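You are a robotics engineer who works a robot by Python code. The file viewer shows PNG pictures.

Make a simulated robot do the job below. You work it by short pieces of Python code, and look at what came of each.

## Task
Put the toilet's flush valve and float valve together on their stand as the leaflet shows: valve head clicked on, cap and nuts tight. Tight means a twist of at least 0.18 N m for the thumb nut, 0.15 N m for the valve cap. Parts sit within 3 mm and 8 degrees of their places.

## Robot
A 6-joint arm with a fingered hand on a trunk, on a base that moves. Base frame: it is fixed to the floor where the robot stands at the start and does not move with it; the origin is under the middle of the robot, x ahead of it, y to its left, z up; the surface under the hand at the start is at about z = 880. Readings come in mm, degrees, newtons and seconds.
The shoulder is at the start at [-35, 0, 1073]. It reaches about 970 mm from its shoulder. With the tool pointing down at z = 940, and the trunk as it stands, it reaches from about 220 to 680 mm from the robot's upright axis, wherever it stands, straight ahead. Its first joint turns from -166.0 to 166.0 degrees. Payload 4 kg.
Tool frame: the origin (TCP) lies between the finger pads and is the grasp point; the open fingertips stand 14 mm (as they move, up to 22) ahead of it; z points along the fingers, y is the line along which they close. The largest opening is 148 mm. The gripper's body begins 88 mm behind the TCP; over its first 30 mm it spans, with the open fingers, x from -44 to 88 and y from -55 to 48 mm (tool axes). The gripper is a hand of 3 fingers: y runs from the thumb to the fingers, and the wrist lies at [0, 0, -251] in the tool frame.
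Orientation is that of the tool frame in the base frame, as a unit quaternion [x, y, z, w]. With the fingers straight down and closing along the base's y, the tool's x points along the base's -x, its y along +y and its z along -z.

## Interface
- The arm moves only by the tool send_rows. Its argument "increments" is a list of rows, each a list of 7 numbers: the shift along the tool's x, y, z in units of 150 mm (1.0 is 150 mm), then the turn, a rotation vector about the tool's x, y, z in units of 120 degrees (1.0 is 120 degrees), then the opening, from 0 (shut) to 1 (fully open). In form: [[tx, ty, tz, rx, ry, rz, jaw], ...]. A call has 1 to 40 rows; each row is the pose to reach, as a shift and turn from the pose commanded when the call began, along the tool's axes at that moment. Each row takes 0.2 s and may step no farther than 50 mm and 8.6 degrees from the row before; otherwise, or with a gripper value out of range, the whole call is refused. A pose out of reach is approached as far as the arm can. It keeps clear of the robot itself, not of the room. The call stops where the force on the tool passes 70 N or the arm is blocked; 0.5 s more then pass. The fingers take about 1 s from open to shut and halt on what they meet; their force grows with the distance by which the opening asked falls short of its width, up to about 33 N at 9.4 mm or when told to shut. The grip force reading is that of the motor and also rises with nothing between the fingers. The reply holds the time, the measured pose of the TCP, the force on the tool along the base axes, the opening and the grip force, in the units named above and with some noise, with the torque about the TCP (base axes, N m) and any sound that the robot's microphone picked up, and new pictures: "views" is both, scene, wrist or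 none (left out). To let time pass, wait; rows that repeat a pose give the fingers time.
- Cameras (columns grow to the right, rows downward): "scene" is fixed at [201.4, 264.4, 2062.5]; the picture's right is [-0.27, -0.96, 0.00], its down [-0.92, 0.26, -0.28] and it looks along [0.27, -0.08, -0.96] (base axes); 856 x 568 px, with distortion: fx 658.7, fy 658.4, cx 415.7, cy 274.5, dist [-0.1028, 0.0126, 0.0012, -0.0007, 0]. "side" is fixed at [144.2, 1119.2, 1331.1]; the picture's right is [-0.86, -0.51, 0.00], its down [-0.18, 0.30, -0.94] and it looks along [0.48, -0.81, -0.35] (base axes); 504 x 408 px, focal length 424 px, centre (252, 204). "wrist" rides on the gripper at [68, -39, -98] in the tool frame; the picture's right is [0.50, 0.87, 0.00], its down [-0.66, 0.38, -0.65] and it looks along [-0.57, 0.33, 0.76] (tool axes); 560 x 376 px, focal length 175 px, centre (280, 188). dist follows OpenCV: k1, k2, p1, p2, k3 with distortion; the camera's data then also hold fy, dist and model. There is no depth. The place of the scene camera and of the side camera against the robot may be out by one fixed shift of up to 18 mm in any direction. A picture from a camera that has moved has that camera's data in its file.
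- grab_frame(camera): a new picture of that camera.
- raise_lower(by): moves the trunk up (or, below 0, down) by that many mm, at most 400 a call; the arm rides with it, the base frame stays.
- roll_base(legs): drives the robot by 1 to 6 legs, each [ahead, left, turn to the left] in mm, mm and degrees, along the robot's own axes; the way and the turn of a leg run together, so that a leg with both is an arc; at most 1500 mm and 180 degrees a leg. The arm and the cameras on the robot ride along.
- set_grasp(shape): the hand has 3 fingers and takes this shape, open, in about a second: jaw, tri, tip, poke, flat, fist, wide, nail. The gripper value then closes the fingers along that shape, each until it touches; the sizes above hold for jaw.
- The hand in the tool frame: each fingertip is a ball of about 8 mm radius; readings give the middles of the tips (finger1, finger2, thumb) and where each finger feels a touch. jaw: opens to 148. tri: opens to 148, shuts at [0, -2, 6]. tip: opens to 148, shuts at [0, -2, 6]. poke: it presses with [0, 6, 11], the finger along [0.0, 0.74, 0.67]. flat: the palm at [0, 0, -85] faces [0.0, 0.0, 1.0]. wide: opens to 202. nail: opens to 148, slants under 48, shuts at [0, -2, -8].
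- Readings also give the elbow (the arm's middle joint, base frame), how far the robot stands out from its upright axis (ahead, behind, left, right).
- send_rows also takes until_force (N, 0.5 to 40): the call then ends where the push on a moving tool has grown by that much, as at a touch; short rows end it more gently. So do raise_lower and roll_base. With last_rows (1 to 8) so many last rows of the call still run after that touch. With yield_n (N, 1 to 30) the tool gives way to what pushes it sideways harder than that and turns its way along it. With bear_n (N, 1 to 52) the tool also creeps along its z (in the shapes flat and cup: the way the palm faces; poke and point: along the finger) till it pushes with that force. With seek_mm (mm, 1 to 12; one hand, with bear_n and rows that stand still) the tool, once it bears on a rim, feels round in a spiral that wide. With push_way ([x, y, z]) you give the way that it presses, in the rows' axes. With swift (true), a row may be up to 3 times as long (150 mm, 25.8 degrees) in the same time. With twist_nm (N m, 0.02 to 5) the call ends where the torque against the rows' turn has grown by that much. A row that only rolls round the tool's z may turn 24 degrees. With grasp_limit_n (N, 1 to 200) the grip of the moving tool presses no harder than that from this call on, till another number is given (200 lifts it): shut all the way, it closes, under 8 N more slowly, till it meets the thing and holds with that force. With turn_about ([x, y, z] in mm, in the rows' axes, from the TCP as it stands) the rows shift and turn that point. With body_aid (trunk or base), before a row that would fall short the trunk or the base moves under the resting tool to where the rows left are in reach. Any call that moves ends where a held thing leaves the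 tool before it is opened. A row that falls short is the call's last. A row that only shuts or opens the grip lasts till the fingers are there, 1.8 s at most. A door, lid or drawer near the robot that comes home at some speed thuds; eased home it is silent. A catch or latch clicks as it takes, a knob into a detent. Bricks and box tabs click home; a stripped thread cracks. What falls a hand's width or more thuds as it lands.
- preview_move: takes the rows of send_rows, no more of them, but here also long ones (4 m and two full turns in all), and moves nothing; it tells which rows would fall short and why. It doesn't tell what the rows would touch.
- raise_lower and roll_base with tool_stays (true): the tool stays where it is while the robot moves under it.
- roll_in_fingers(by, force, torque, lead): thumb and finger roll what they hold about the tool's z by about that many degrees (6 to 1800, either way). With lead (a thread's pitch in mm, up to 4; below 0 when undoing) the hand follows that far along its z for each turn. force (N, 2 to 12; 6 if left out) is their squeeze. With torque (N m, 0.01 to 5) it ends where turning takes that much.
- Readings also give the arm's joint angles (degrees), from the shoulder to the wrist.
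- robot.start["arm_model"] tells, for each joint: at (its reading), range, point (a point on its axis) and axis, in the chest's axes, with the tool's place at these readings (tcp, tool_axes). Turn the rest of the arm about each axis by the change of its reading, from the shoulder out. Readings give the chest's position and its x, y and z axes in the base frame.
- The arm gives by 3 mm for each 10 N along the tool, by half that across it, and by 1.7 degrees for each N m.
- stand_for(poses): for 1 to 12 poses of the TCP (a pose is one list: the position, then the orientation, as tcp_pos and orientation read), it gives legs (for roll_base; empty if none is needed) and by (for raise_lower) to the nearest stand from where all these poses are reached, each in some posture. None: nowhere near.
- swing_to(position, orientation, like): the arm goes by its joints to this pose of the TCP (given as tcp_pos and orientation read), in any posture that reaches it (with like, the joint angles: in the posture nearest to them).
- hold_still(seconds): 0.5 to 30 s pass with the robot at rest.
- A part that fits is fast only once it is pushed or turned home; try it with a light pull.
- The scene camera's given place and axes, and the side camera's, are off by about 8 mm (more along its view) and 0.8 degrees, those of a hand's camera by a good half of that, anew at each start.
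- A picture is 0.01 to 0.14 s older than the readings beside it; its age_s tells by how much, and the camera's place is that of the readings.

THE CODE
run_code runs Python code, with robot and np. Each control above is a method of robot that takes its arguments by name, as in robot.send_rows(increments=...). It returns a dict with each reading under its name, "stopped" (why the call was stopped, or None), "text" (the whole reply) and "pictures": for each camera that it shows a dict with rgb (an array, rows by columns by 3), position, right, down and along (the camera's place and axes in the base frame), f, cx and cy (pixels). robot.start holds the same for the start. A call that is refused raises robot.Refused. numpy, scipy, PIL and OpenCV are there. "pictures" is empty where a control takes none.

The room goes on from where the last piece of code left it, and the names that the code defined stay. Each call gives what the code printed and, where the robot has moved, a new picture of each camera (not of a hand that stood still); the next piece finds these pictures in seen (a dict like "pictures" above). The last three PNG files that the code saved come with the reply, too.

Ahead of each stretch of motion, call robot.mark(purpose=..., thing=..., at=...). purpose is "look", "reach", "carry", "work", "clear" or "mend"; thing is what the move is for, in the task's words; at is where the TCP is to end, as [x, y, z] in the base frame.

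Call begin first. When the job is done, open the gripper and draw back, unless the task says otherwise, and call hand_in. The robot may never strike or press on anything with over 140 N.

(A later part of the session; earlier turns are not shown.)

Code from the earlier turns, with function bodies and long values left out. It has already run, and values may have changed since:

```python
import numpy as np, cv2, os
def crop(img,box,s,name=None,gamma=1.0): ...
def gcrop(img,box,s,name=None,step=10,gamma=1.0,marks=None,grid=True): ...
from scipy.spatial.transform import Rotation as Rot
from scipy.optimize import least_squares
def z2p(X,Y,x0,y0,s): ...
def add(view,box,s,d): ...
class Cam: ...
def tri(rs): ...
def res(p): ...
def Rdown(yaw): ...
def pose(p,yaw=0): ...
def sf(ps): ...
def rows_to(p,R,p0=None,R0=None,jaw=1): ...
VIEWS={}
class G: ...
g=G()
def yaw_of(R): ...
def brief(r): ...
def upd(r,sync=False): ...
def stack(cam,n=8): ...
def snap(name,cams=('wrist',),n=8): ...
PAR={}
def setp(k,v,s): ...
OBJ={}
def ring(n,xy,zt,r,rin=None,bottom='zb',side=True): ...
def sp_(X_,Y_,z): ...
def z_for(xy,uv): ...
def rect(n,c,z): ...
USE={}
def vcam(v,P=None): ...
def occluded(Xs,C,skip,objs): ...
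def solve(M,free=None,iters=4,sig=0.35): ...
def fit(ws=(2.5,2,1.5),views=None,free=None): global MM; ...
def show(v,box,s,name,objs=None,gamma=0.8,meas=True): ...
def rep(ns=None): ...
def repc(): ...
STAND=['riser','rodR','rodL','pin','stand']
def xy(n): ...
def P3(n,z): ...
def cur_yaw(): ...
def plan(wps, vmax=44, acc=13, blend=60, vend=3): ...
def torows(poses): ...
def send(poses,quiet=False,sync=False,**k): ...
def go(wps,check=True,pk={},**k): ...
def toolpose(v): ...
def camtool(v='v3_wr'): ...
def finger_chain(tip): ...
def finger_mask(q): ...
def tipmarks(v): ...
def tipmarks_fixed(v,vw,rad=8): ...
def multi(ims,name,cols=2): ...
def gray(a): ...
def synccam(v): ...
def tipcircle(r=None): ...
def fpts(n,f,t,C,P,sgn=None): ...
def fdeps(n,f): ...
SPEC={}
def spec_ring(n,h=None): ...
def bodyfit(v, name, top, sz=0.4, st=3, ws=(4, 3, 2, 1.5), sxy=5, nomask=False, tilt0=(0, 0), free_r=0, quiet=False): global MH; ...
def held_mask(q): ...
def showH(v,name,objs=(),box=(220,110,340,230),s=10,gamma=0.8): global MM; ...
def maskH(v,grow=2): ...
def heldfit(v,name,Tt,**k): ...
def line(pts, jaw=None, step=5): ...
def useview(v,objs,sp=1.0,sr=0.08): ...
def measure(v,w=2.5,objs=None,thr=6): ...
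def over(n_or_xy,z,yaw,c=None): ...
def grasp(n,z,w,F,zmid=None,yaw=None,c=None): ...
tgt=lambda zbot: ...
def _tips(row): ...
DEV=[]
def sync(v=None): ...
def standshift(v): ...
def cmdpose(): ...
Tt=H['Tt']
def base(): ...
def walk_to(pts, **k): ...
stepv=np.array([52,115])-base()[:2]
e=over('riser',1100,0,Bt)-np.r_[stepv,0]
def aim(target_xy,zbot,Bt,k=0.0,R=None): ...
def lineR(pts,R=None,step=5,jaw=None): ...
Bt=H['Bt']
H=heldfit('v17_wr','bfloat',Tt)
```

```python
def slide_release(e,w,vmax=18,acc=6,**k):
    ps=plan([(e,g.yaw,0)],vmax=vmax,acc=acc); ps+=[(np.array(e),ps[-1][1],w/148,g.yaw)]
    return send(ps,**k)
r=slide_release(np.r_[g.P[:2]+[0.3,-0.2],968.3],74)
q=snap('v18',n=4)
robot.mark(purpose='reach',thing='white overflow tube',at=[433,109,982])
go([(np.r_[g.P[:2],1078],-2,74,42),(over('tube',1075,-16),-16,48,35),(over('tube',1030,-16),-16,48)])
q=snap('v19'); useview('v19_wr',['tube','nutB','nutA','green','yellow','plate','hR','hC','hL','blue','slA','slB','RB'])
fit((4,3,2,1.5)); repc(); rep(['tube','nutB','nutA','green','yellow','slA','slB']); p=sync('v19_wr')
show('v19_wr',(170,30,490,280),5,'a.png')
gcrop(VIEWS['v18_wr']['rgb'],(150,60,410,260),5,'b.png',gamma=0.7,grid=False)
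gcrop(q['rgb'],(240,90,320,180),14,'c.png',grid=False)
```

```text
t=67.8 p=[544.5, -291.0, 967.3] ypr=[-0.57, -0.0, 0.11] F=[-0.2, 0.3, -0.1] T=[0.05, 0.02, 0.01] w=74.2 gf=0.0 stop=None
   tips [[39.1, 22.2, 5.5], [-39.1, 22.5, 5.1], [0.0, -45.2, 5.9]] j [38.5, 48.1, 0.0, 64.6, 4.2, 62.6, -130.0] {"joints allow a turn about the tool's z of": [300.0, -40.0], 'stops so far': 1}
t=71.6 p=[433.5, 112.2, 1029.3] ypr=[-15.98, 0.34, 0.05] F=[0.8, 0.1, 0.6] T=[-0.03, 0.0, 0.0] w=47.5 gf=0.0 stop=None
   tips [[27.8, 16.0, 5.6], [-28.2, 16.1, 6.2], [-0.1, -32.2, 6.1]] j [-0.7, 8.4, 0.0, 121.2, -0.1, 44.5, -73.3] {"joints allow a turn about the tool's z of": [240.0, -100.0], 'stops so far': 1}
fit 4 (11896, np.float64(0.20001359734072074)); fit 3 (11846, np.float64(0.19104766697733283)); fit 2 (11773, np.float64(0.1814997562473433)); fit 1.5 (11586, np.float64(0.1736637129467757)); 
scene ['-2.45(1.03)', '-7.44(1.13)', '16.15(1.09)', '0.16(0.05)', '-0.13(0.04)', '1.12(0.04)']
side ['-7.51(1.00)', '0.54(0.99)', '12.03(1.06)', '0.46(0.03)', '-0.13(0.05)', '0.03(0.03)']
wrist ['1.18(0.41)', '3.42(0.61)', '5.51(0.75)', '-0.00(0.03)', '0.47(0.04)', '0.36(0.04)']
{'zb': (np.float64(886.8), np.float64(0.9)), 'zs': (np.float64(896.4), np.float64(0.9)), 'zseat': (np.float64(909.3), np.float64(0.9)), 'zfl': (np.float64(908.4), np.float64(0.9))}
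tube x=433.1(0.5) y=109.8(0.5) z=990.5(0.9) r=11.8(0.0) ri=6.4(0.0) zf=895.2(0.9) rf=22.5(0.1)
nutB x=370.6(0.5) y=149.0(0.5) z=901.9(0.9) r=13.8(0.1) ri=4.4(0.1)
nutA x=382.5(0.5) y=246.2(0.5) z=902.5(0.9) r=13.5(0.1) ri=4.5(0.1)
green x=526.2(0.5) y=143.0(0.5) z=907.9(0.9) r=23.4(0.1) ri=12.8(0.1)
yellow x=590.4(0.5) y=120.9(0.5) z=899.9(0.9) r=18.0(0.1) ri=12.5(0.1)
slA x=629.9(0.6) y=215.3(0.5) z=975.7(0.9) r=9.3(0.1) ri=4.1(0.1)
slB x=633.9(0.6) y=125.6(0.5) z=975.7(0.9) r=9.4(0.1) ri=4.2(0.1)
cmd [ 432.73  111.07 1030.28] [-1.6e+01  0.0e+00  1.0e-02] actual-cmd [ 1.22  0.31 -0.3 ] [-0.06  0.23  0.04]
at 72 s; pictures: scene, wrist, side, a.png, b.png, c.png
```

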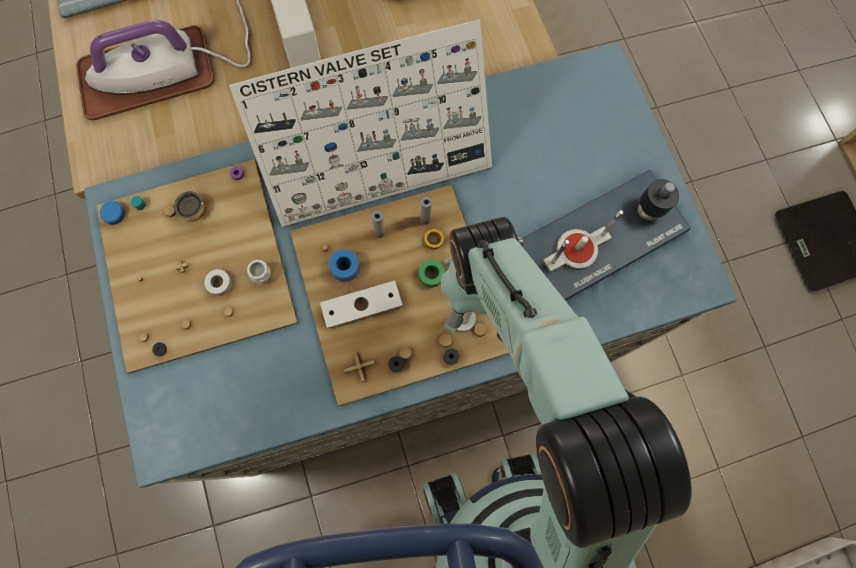

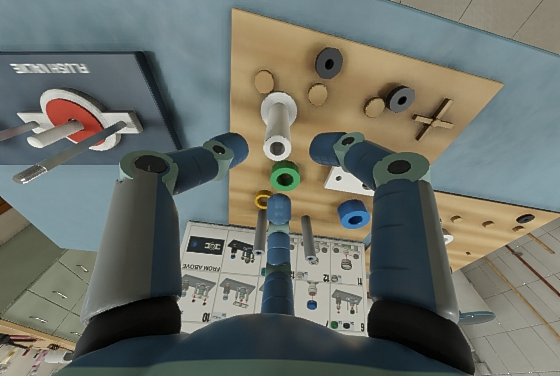

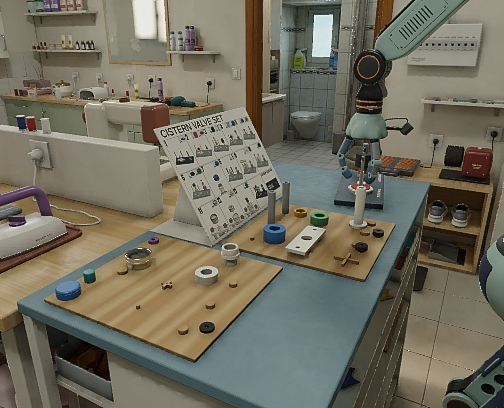

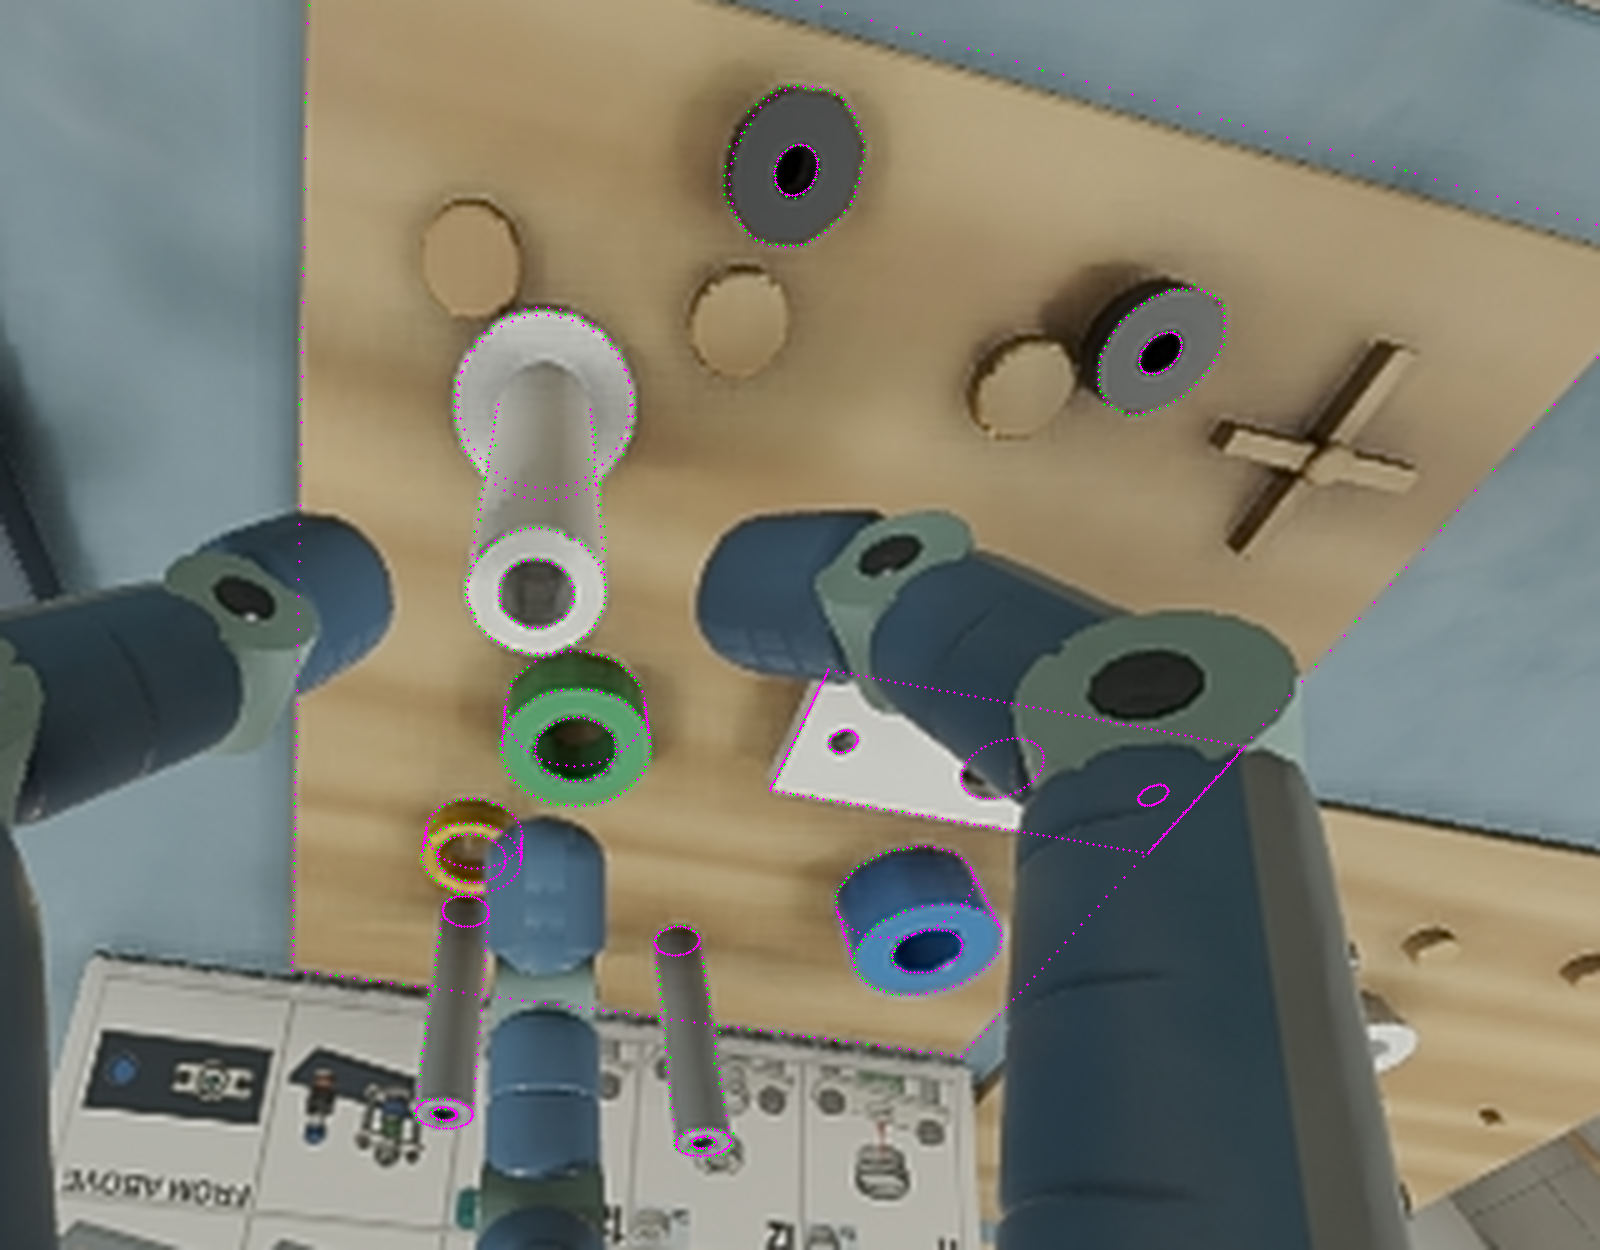

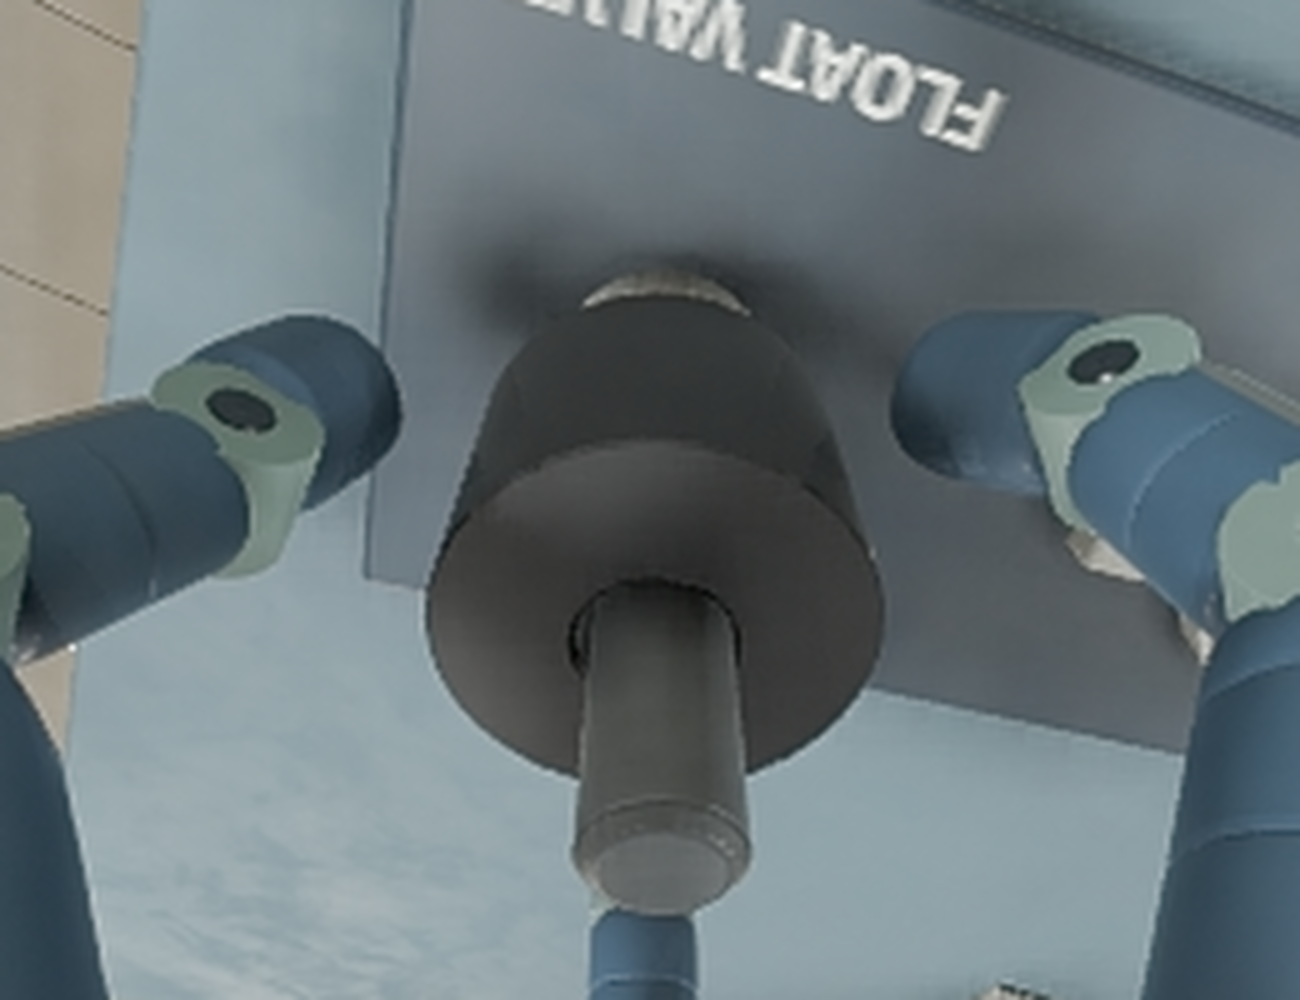

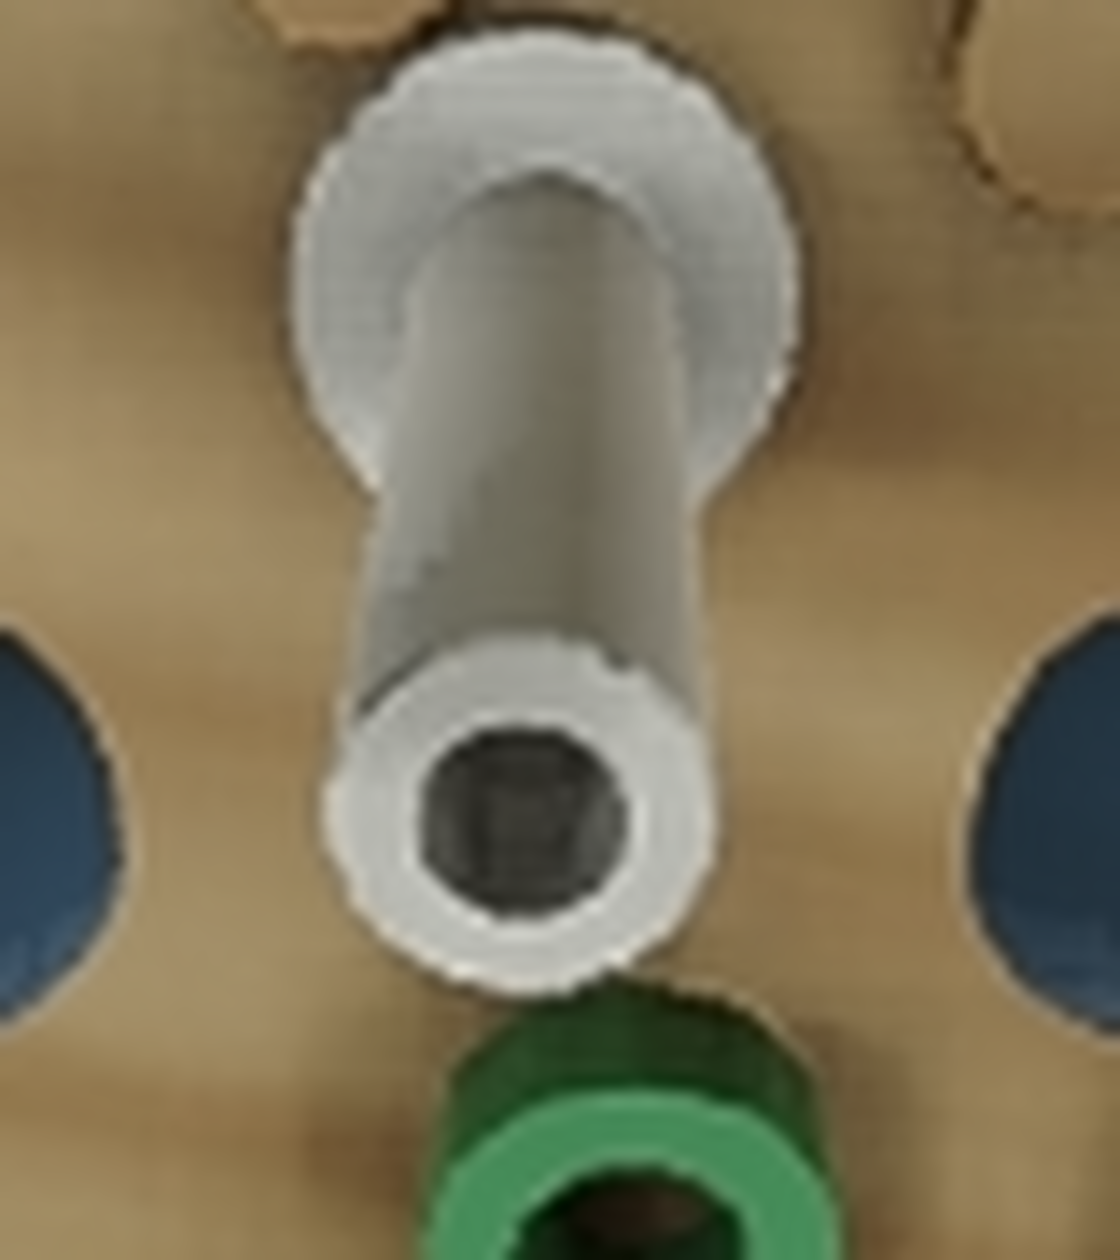

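```python
GC=np.array([0,-0.3,0])
r=grasp('tube',978,42,14)
q=snap('v20'); useview('v20_wr',['nutB','nutA','green','yellow','plate','hR','hC','hL','blue','slA','slB','RB'])
h=PAR['tube.z']-PAR['zb']
SPEC['tube']=dict(F=[('circ',0,11.8,'all'),('circ',0,6.4,'all'),('sil',h-8,0,11.8),('circ',h-6,22.5,'far'),('circ',h-1,22.5,'near')],h=h)
H=bodyfit('v20_wr','tube',P3('tube',PAR['tube.z']),quiet=True); maskH('v20_wr'); fit((3,2,1.5),views=['v20_wr'],free=lambda k:k.startswith('v20_wr'))
H=bodyfit('v20_wr','tube',P3('tube',PAR['tube.z'])); Tt=H['Tt']; Bt=H['Bt']; sync('v20_wr'); print(g.tips.round(1)); showH('v20_wr','a.png',box=(220,90,340,230),s=9)
```

```text
t=74.7 p=[433.0, 109.9, 976.5] ypr=[-15.98, 0.34, 0.05] F=[-0.4, -0.6, -0.1] T=[-0.01, -0.01, -0.01] w=20.1 gf=9.8 stop=None
   tips [[15.5, 9.1, 5.5], [-15.9, 7.8, 6.5], [0.2, -15.9, 4.3]] j [-0.4, 14.2, 0.0, 124.0, 0.0, 36.0, -73.7] {'touch': [[10.4, 7.3, 5.5], [-11.5, 5.5, 4.8], [0.5, -9.6, 5.8]], "joints allow a turn about the tool's z of": [240.0, -100.0], 'stops so far': 1}
fit 3 (400, np.float64(0.21144618501579793)); fit 2 (398, np.float64(0.20642336795302874)); fit 1.5 (393, np.float64(0.20858897773606247)); 
tube (164, np.float64(0.2663039418423421)) top [433.4  111.05 991.44] bottom [432.57 110.98 887.77] tilt [0.5 0. ] sd [np.float64(0.22), np.float64(0.08), np.float64(0.24), np.float64(0.11), np.float64(0.08)] tool T,B [  0.     1.84 -13.84] [ 0.43  1.55 89.84] {}
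cmd [433.33 110.05 978.16] [-1.6e+01  1.0e-02  0.0e+00] actual-cmd [-0.48 -0.76 -0.56] [-0.03  0.18  0.05]
[[ 15.    9.1   4.9]
 [-16.    8.    5.8]
 [  0.1 -15.9   5.1]]
at 75 s; pictures: scene, wrist, side, a.png
```

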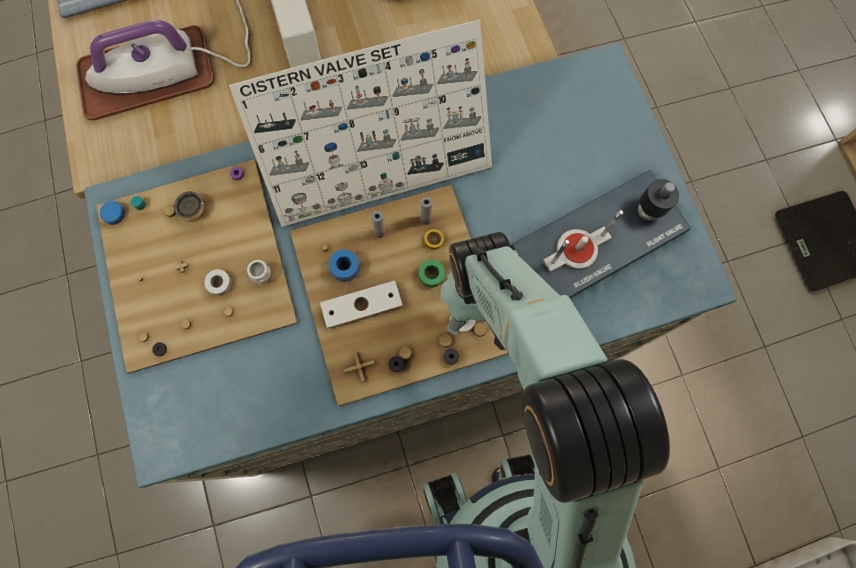

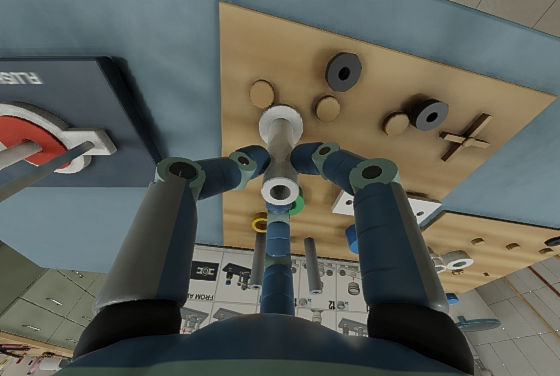

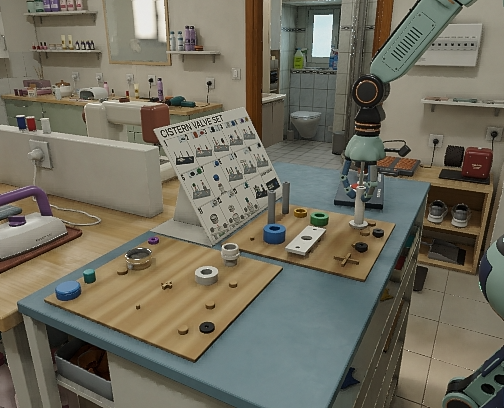

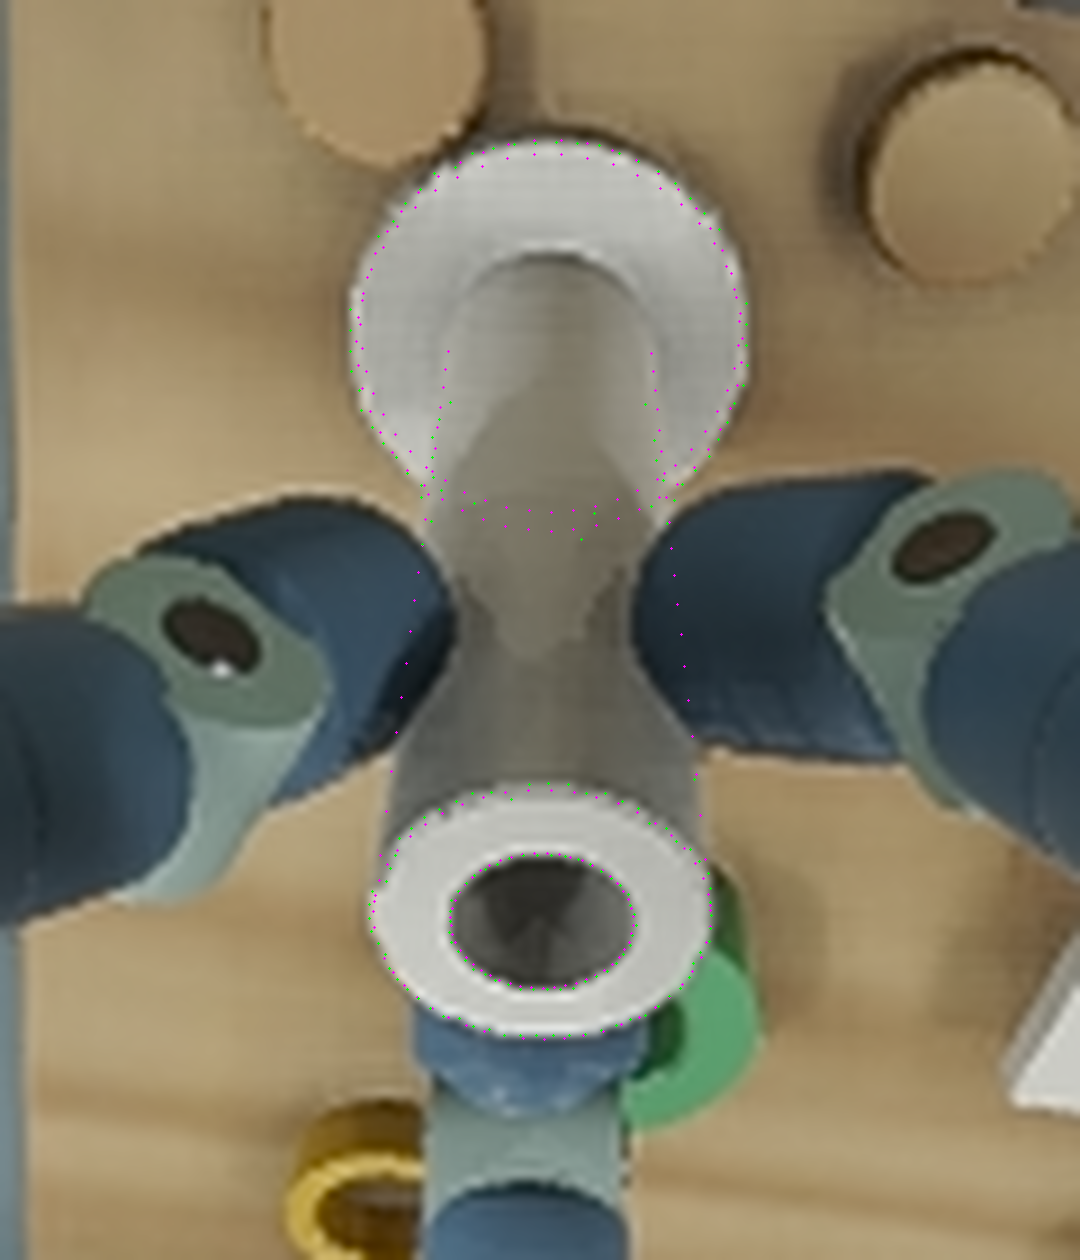

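```python
robot.mark(purpose='carry',thing='white overflow tube onto the guide pin',at=[502,-129,1002])
go([(np.r_[g.P[:2],1135],-16,0,90),(aim(xy('pin'),1050,Bt),-16,0,40),(aim(xy('pin'),995,Bt),-16,0)],pk=dict(vmax=38,acc=10))
q=snap('v21')
ring('seal',xy('pin'),912.5,28.7,None,bottom=None)
useview('v21_wr',STAND+['seal']); VIEWS['v21_wr']['present']=STAND
H=heldfit('v21_wr','tube',Tt,quiet=True); maskH('v21_wr')
fit((4,3,2,1.5)); rep(STAND+['seal']); p=sync('v21_wr')
H=heldfit('v21_wr','tube',Tt)
showH('v21_wr','a.png',STAND+['seal'],box=(190,50,370,220),s=8)
```

```text
t=78.4 p=[500.3, -131.1, 1083.3] ypr=[-15.98, 0.34, 0.05] F=[0.2, 0.2, -1.0] T=[-0.03, -0.01, -0.03] w=18.7 gf=9.9 stop=None
   tips [[15.5, 9.1, 5.5], [-16.4, 8.3, 6.2], [0.6, -15.0, 4.4]] j [28.2, 21.1, 0.0, 92.0, 3.2, 61.7, -103.7] {'touch': [[9.9, 7.3, 4.3], [-10.7, 5.6, 5.8], [0.5, -9.7, 4.6]], "joints allow a turn about the tool's z of": [270.0, -60.0], 'stops so far': 1}
fit 4 (12576, np.float64(0.2003313108323877)); fit 3 (12541, np.float64(0.18995650501555417)); fit 2 (12450, np.float64(0.18012769283953095)); fit 1.5 (12235, np.float64(0.17240725838413792)); 
riser x=542.7(0.6) y=-289.7(0.5) z=1011.7(0.9) r=8.7(0.0) rf=20.1(0.0)
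rodR x=515.6(0.6) y=-182.4(0.5) z=1024.4(0.9) r=3.8(0.0)
rodL x=488.4(0.5) y=-75.7(0.5) z=1025.9(0.9) r=3.7(0.0)
pin x=501.7(0.5) y=-129.0(0.5) z=962.5(0.9) r=5.5(0.1) rf=37.9(0.1)
stand x=516.6(0.6) y=-187.5(0.5) a=14.2(0.1) u=70.0(0.1) v=160.7(0.2)
seal x=501.4(3.6) y=-129.1(1.0) z=913.1(13.1) r=28.9(1.4)
cmd [ 501.61 -130.78 1084.6 ] [-1.601e+01 -1.000e-02 -0.000e+00] actual-cmd [-1.29 -0.46 -0.5 ] [ 0.02  0.1  -0.  ]
tube (158, np.float64(0.2654549775448021)) top [ 500.46 -129.25 1098.21] bottom [ 500.88 -129.5   994.54] tilt [-0.2  0.1] sd [np.float64(0.22), np.float64(0.08), np.float64(0.25), np.float64(0.11), np.float64(0.08)] tool T,B [  0.43   1.94 -14.11] [-0.17  1.87 89.56] {}
at 78 s; pictures: scene, wrist, side, a.png
```

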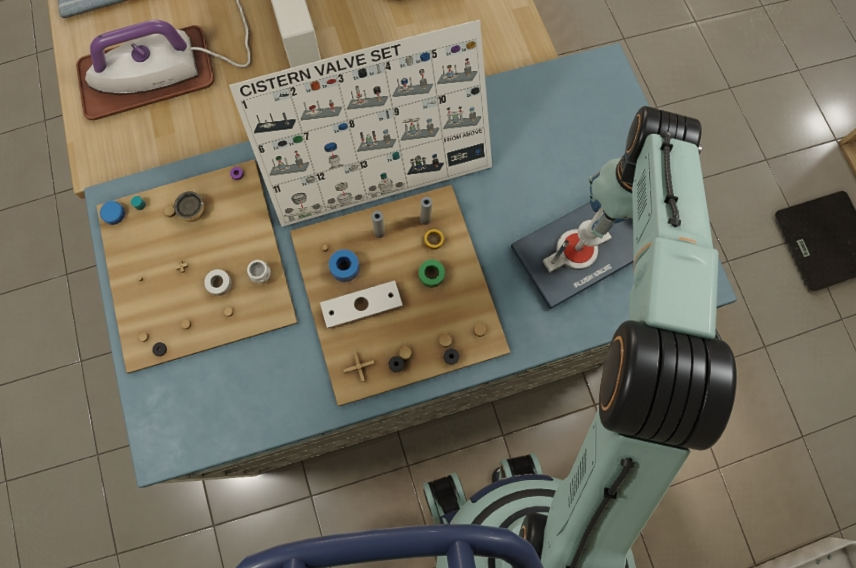

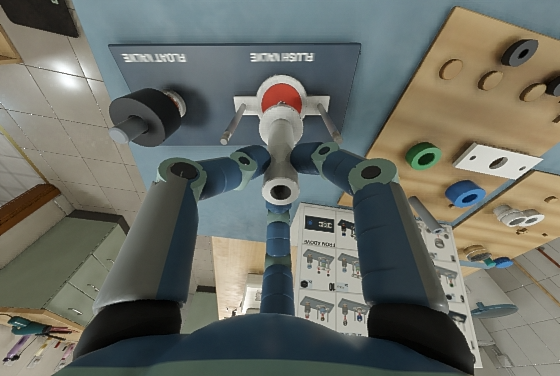

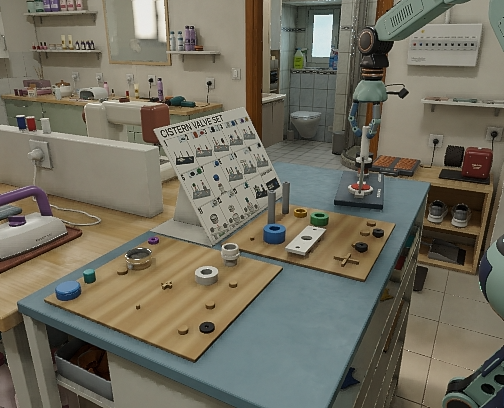

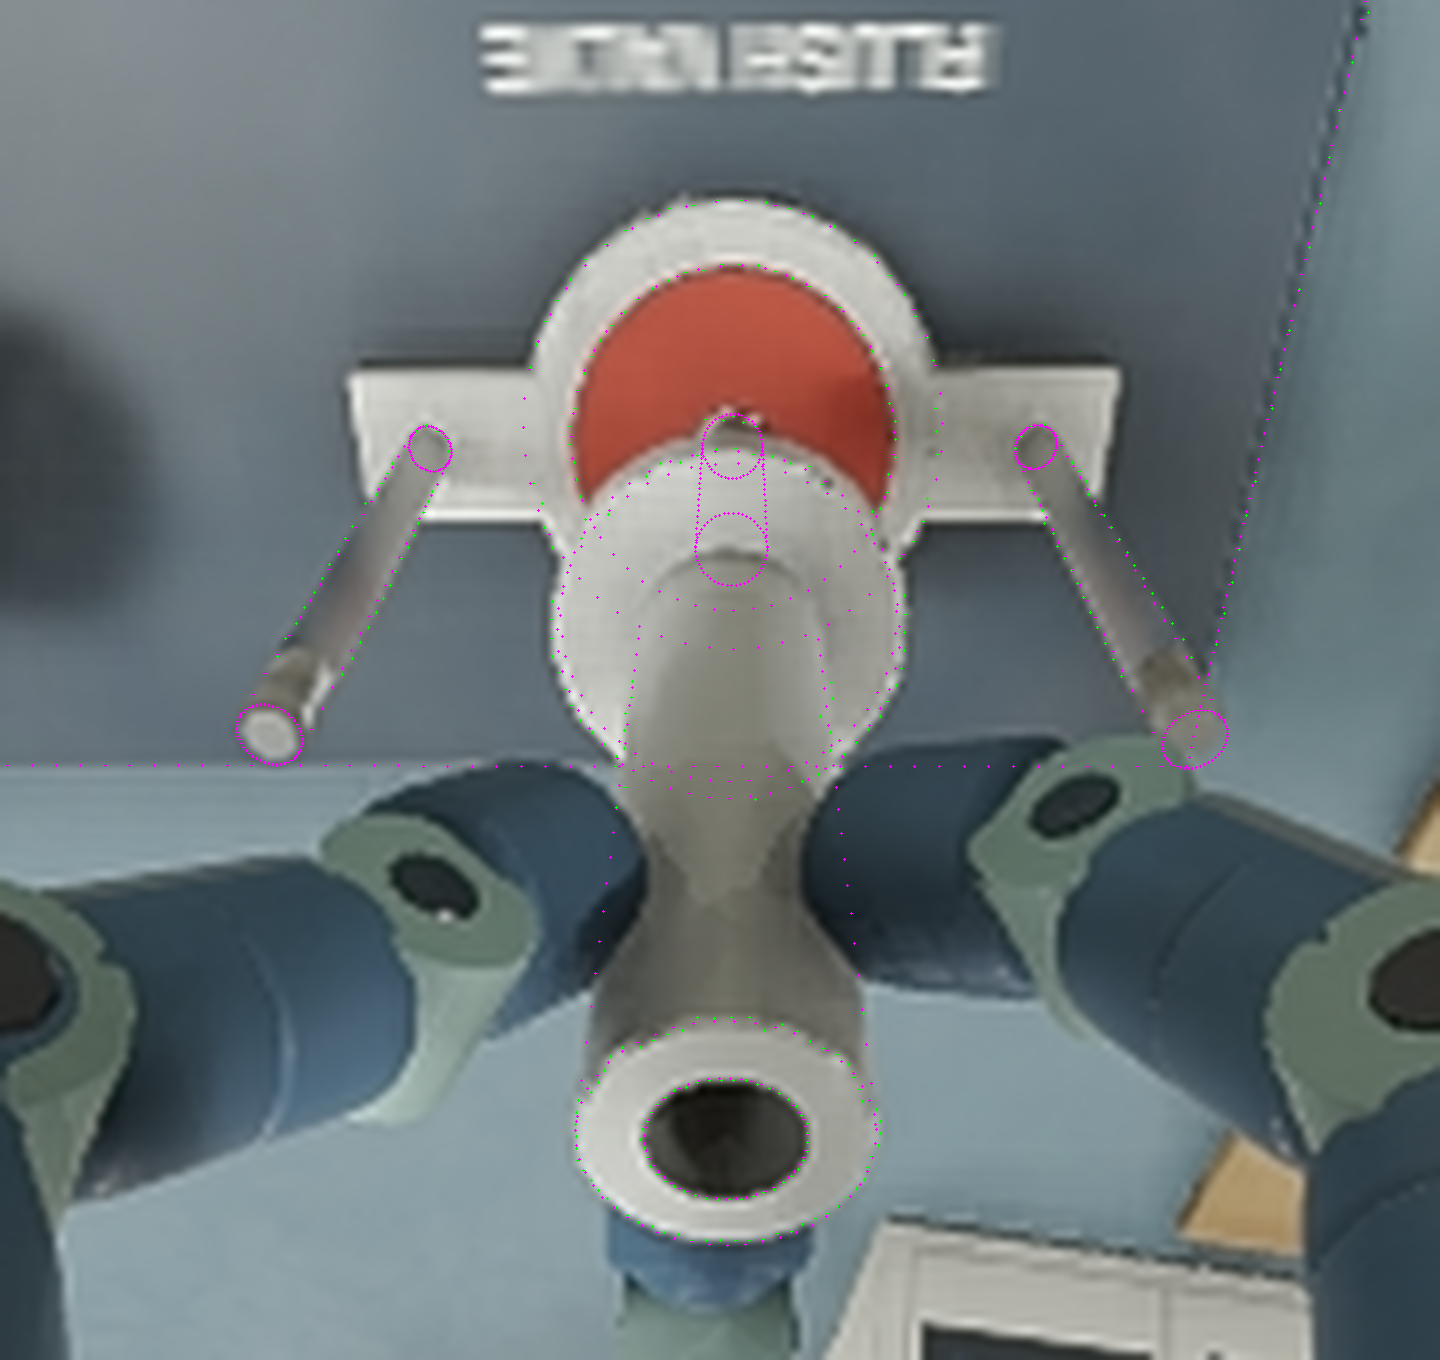

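```python
Bt=(H['Bt']+Bt)/2
r=send(lineR([aim(xy('pin'),980,Bt,0.3),aim(xy('pin'),913.5,Bt,0.3)]),until_force=6)
q=snap('v22'); useview('v22_wr',STAND+['seal']); VIEWS['v22_wr']['present']=STAND; VIEWS['v22_wr']['polys']=VIEWS['v21_wr']['polys']
fit((4,3,2,1.5),views=['v22_wr'],free=lambda k:k.startswith('v22_wr')); p=sync('v22_wr'); H=heldfit('v22_wr','tube',Tt); print(xy('pin'))
showH('v22_wr','a.png',STAND+['seal'],box=(190,50,370,220),s=8)
```

```text
t=82.1 p=[501.1, -131.1, 1004.7] ypr=[-15.98, 0.34, 0.05] F=[-0.6, -0.1, 2.1] T=[0.02, 0.0, 0.0] w=19.3 gf=9.4 stop=None
   tips [[15.5, 9.1, 5.5], [-15.2, 9.3, 6.2], [0.6, -15.0, 4.4]] j [27.7, 26.9, 0.0, 96.9, 3.6, 51.0, -103.9] {'touch': [[10.0, 8.1, 4.7], [-10.8, 6.9, 6.4], [0.6, -8.9, 5.0]], "joints allow a turn about the tool's z of": [270.0, -60.0], 'stops so far': 1}
fit 4 (235, np.float64(0.362522541457045)); fit 3 (229, np.float64(0.23358578610623892)); fit 2 (216, np.float64(0.1983785312518936)); fit 1.5 (205, np.float64(0.18041450121915456)); 
cmd [ 501.85 -130.54 1003.25] [-1.601e+01  1.000e-02 -0.000e+00] actual-cmd [-0.22 -0.74  1.59] [-0.05  0.1   0.1 ]
tube (159, np.float64(0.27203031379280296)) top [ 502.05 -128.79 1018.84] bottom [ 502.6  -128.96  915.17] tilt [-0.3  0.1] sd [np.float64(0.22), np.float64(0.08), np.float64(0.24), np.float64(0.11), np.float64(0.08)] tool T,B [  0.3    2.52 -14.  ] [-0.5   2.38 89.68] {}
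[ 501.71877882 -129.03636721]
at 82 s; pictures: scene, wrist, side, a.png
```

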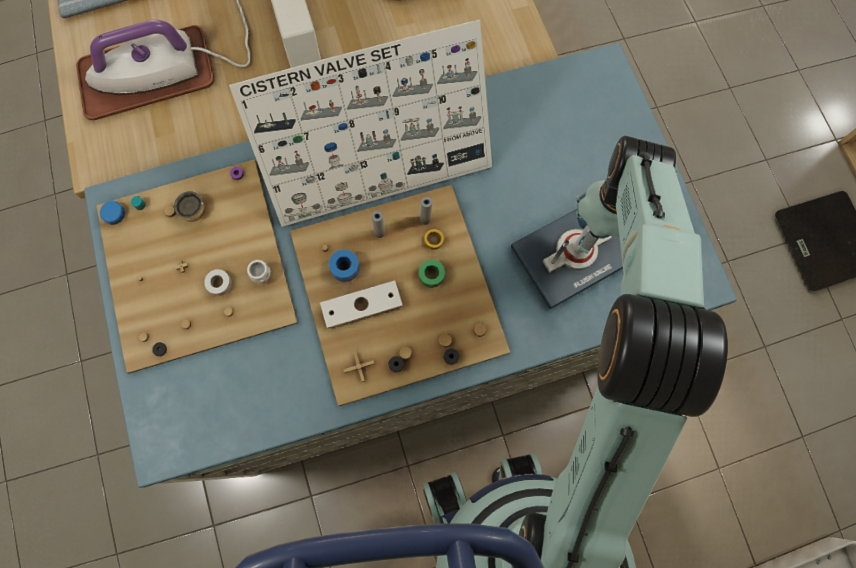

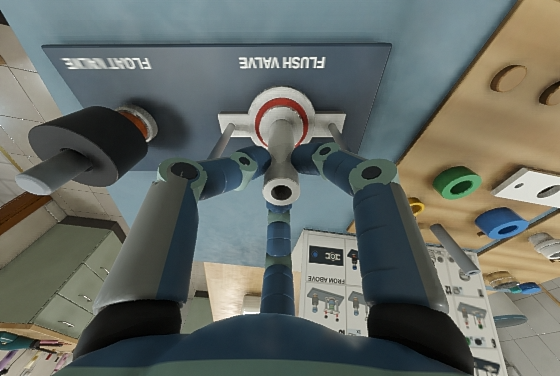

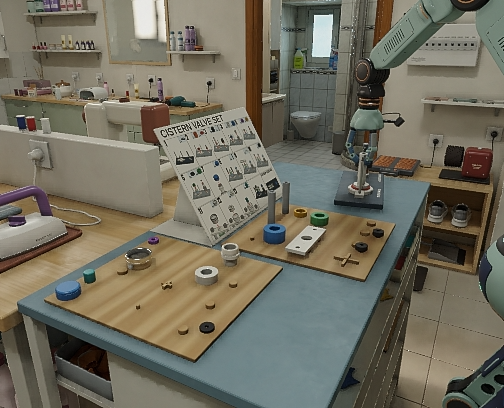

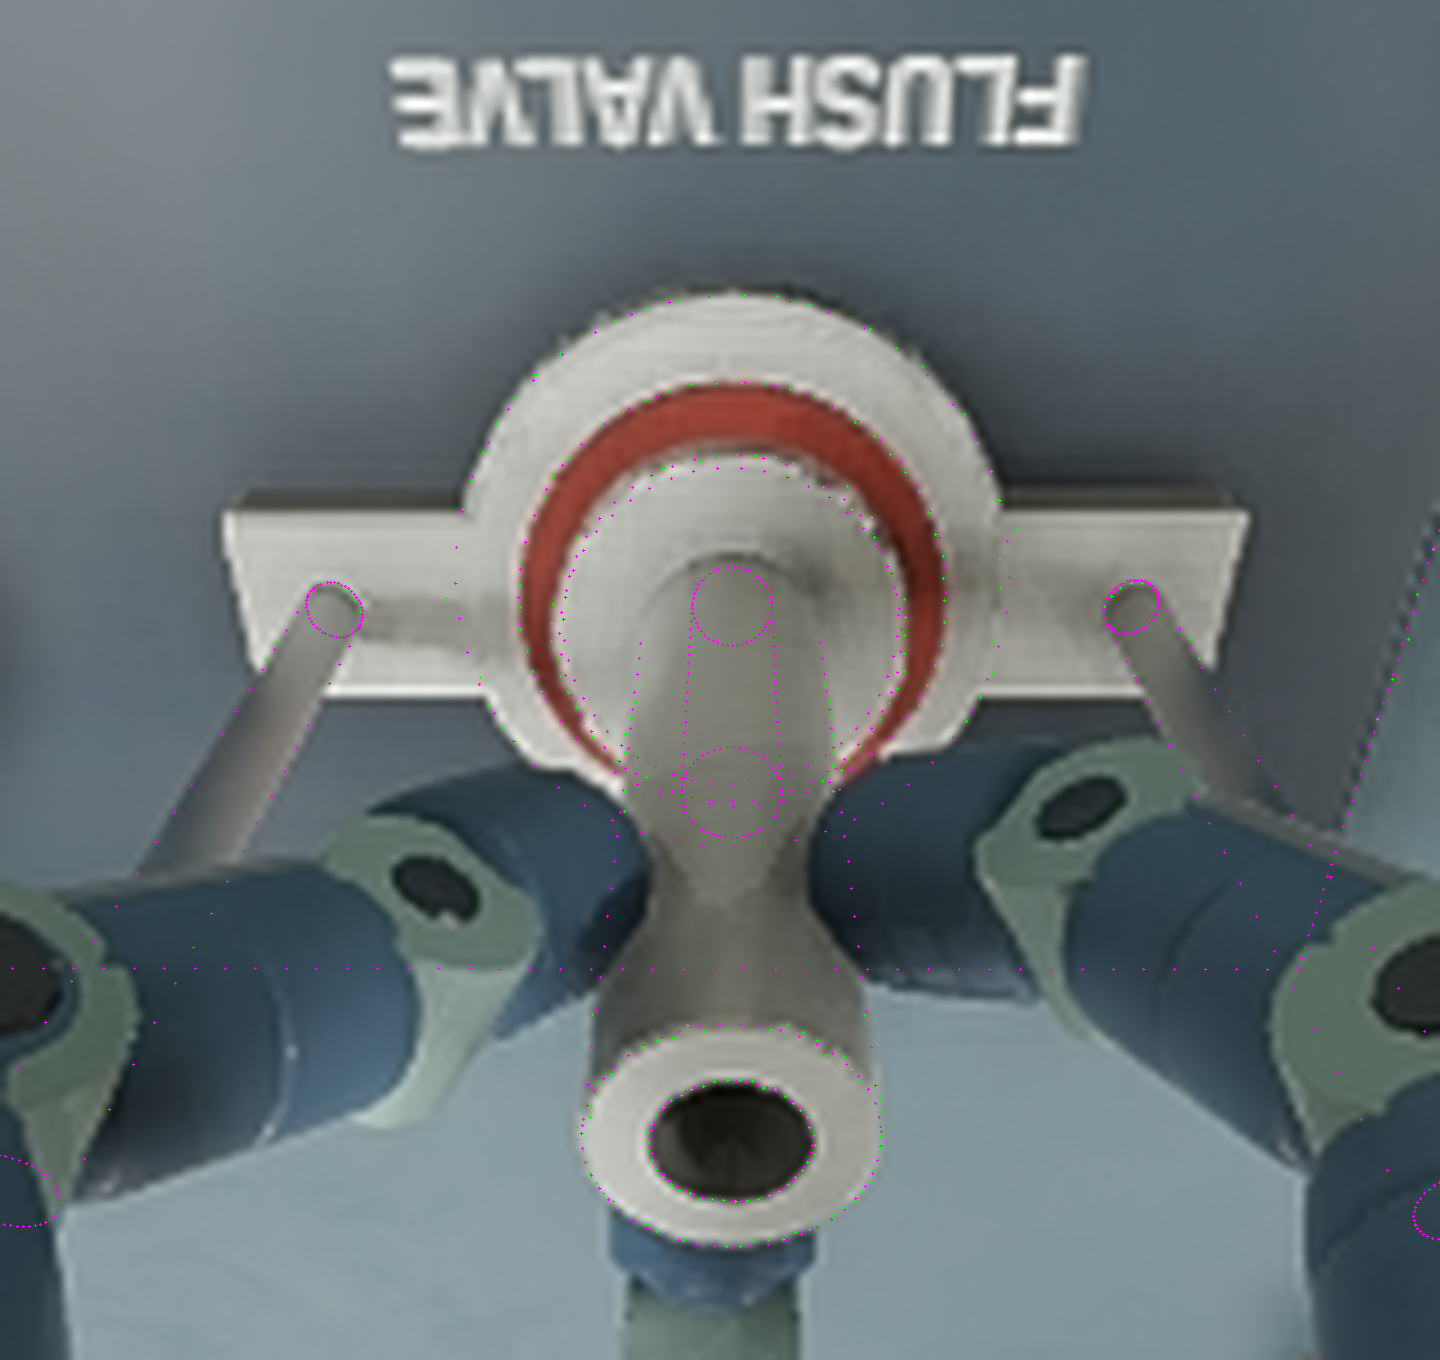

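```python
robot.mark(purpose='reach',thing='valve head',at=[606,446,921])
ps=[(g.P.copy(),g.R,44/148,g.yaw)]; g.jaw=44/148
ps+=plan([(np.r_[g.P[:2],1080],-16,46,35),([560,340,1065],-5,62,90),(over('head',1010,0),0,62,30),(over('head',970,0),0,62)])
t=robot.preview_move(increments=torows(ps))['text']; print(t[:60]); assert t.startswith('every')
r=send(ps)
q=snap('v23',('wrist','scene')); useview('v23_wr',['head','wring','blue','purple','teal','cap','LB','RB'])
fit((4,3,2,1.5)); rep(['head','wring','purple']); p=sync('v23_wr')
def profile(v,c0,prof,box,s,gamma=0.8):
    c=vcam(v); th=np.linspace(0,6.28,70)
    mk=[c.proj(np.c_[c0[0]+r*np.cos(th),c0[1]+r*np.sin(th),np.full(70,z)]) for r,z in prof]
    return gcrop(VIEWS[v]['rgb'],box,s,None,gamma=gamma,marks=mk,grid=False)
zt=PAR['head.z']; prof=[(17.7,zt),(13.2,zt),(19.7,zt-15),(19.7,zt-21),(13,PAR['zb'])]
multi([profile('v23_wr',xy('head'),prof,(250,110,310,180),11),gcrop(q['rgb'],(250,110,310,180),11,grid=False,gamma=.8),profile('v4_wr',xy('head'),prof,(180,178,240,248),11),gcrop(VIEWS['v4_wr']['rgb'],(180,178,240,248),11,grid=False,gamma=.8)],'a.png')
multi([profile('v0_si',xy('head'),prof,(215,236,245,272),22),gcrop(VIEWS['v0_si']['rgb'],(215,236,245,272),22,grid=False,gamma=.8),profile('v9_wr',xy('head'),prof,(460,245,530,300),10),gcrop(VIEWS['v9_wr']['rgb'],(460,245,530,300),10,grid=False,gamma=.8)],'b.png')
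```

```text
every row is in reach
fingertips at the last pose, as now be
t=87.5 p=[605.2, 448.2, 972.0] ypr=[-0.34, -0.23, -0.12] F=[0.0, 0.4, 0.5] T=[-0.02, 0.01, -0.03] w=61.0 gf=0.0 stop=None
   tips [[33.3, 19.8, 6.6], [-33.2, 19.0, 5.7], [-0.4, -37.7, 6.3]] j [-31.6, 50.7, 0.0, 57.8, -3.7, 66.3, -57.0] {"joints allow a turn about the tool's z of": [230.0, -110.0], 'stops so far': 1}
fit 4 (13237, np.float64(0.2010277989015994)); fit 3 (13182, np.float64(0.1898139053635917)); fit 2 (13087, np.float64(0.18104870896201275)); fit 1.5 (12852, np.float64(0.17456058897399818)); 
head x=605.6(0.6) y=445.3(0.5) z=925.7(0.9) r=17.6(0.1) ri=13.2(0.1)
wring x=609.4(0.6) y=524.7(0.6) z=903.9(0.9) r=22.8(0.0) ri=11.6(0.0)
purple x=817.7(0.7) y=452.9(0.6) z=894.9(0.9) r=12.2(0.1) ri=5.0(0.1)
cmd [605.69 445.67 970.03] [ 0.01 -0.01  0.  ] actual-cmd [-0.53  2.57  1.9 ] [-0.3  -0.22 -0.1 ]
at 87 s; pictures: scene, wrist, side, a.png, b.png
```

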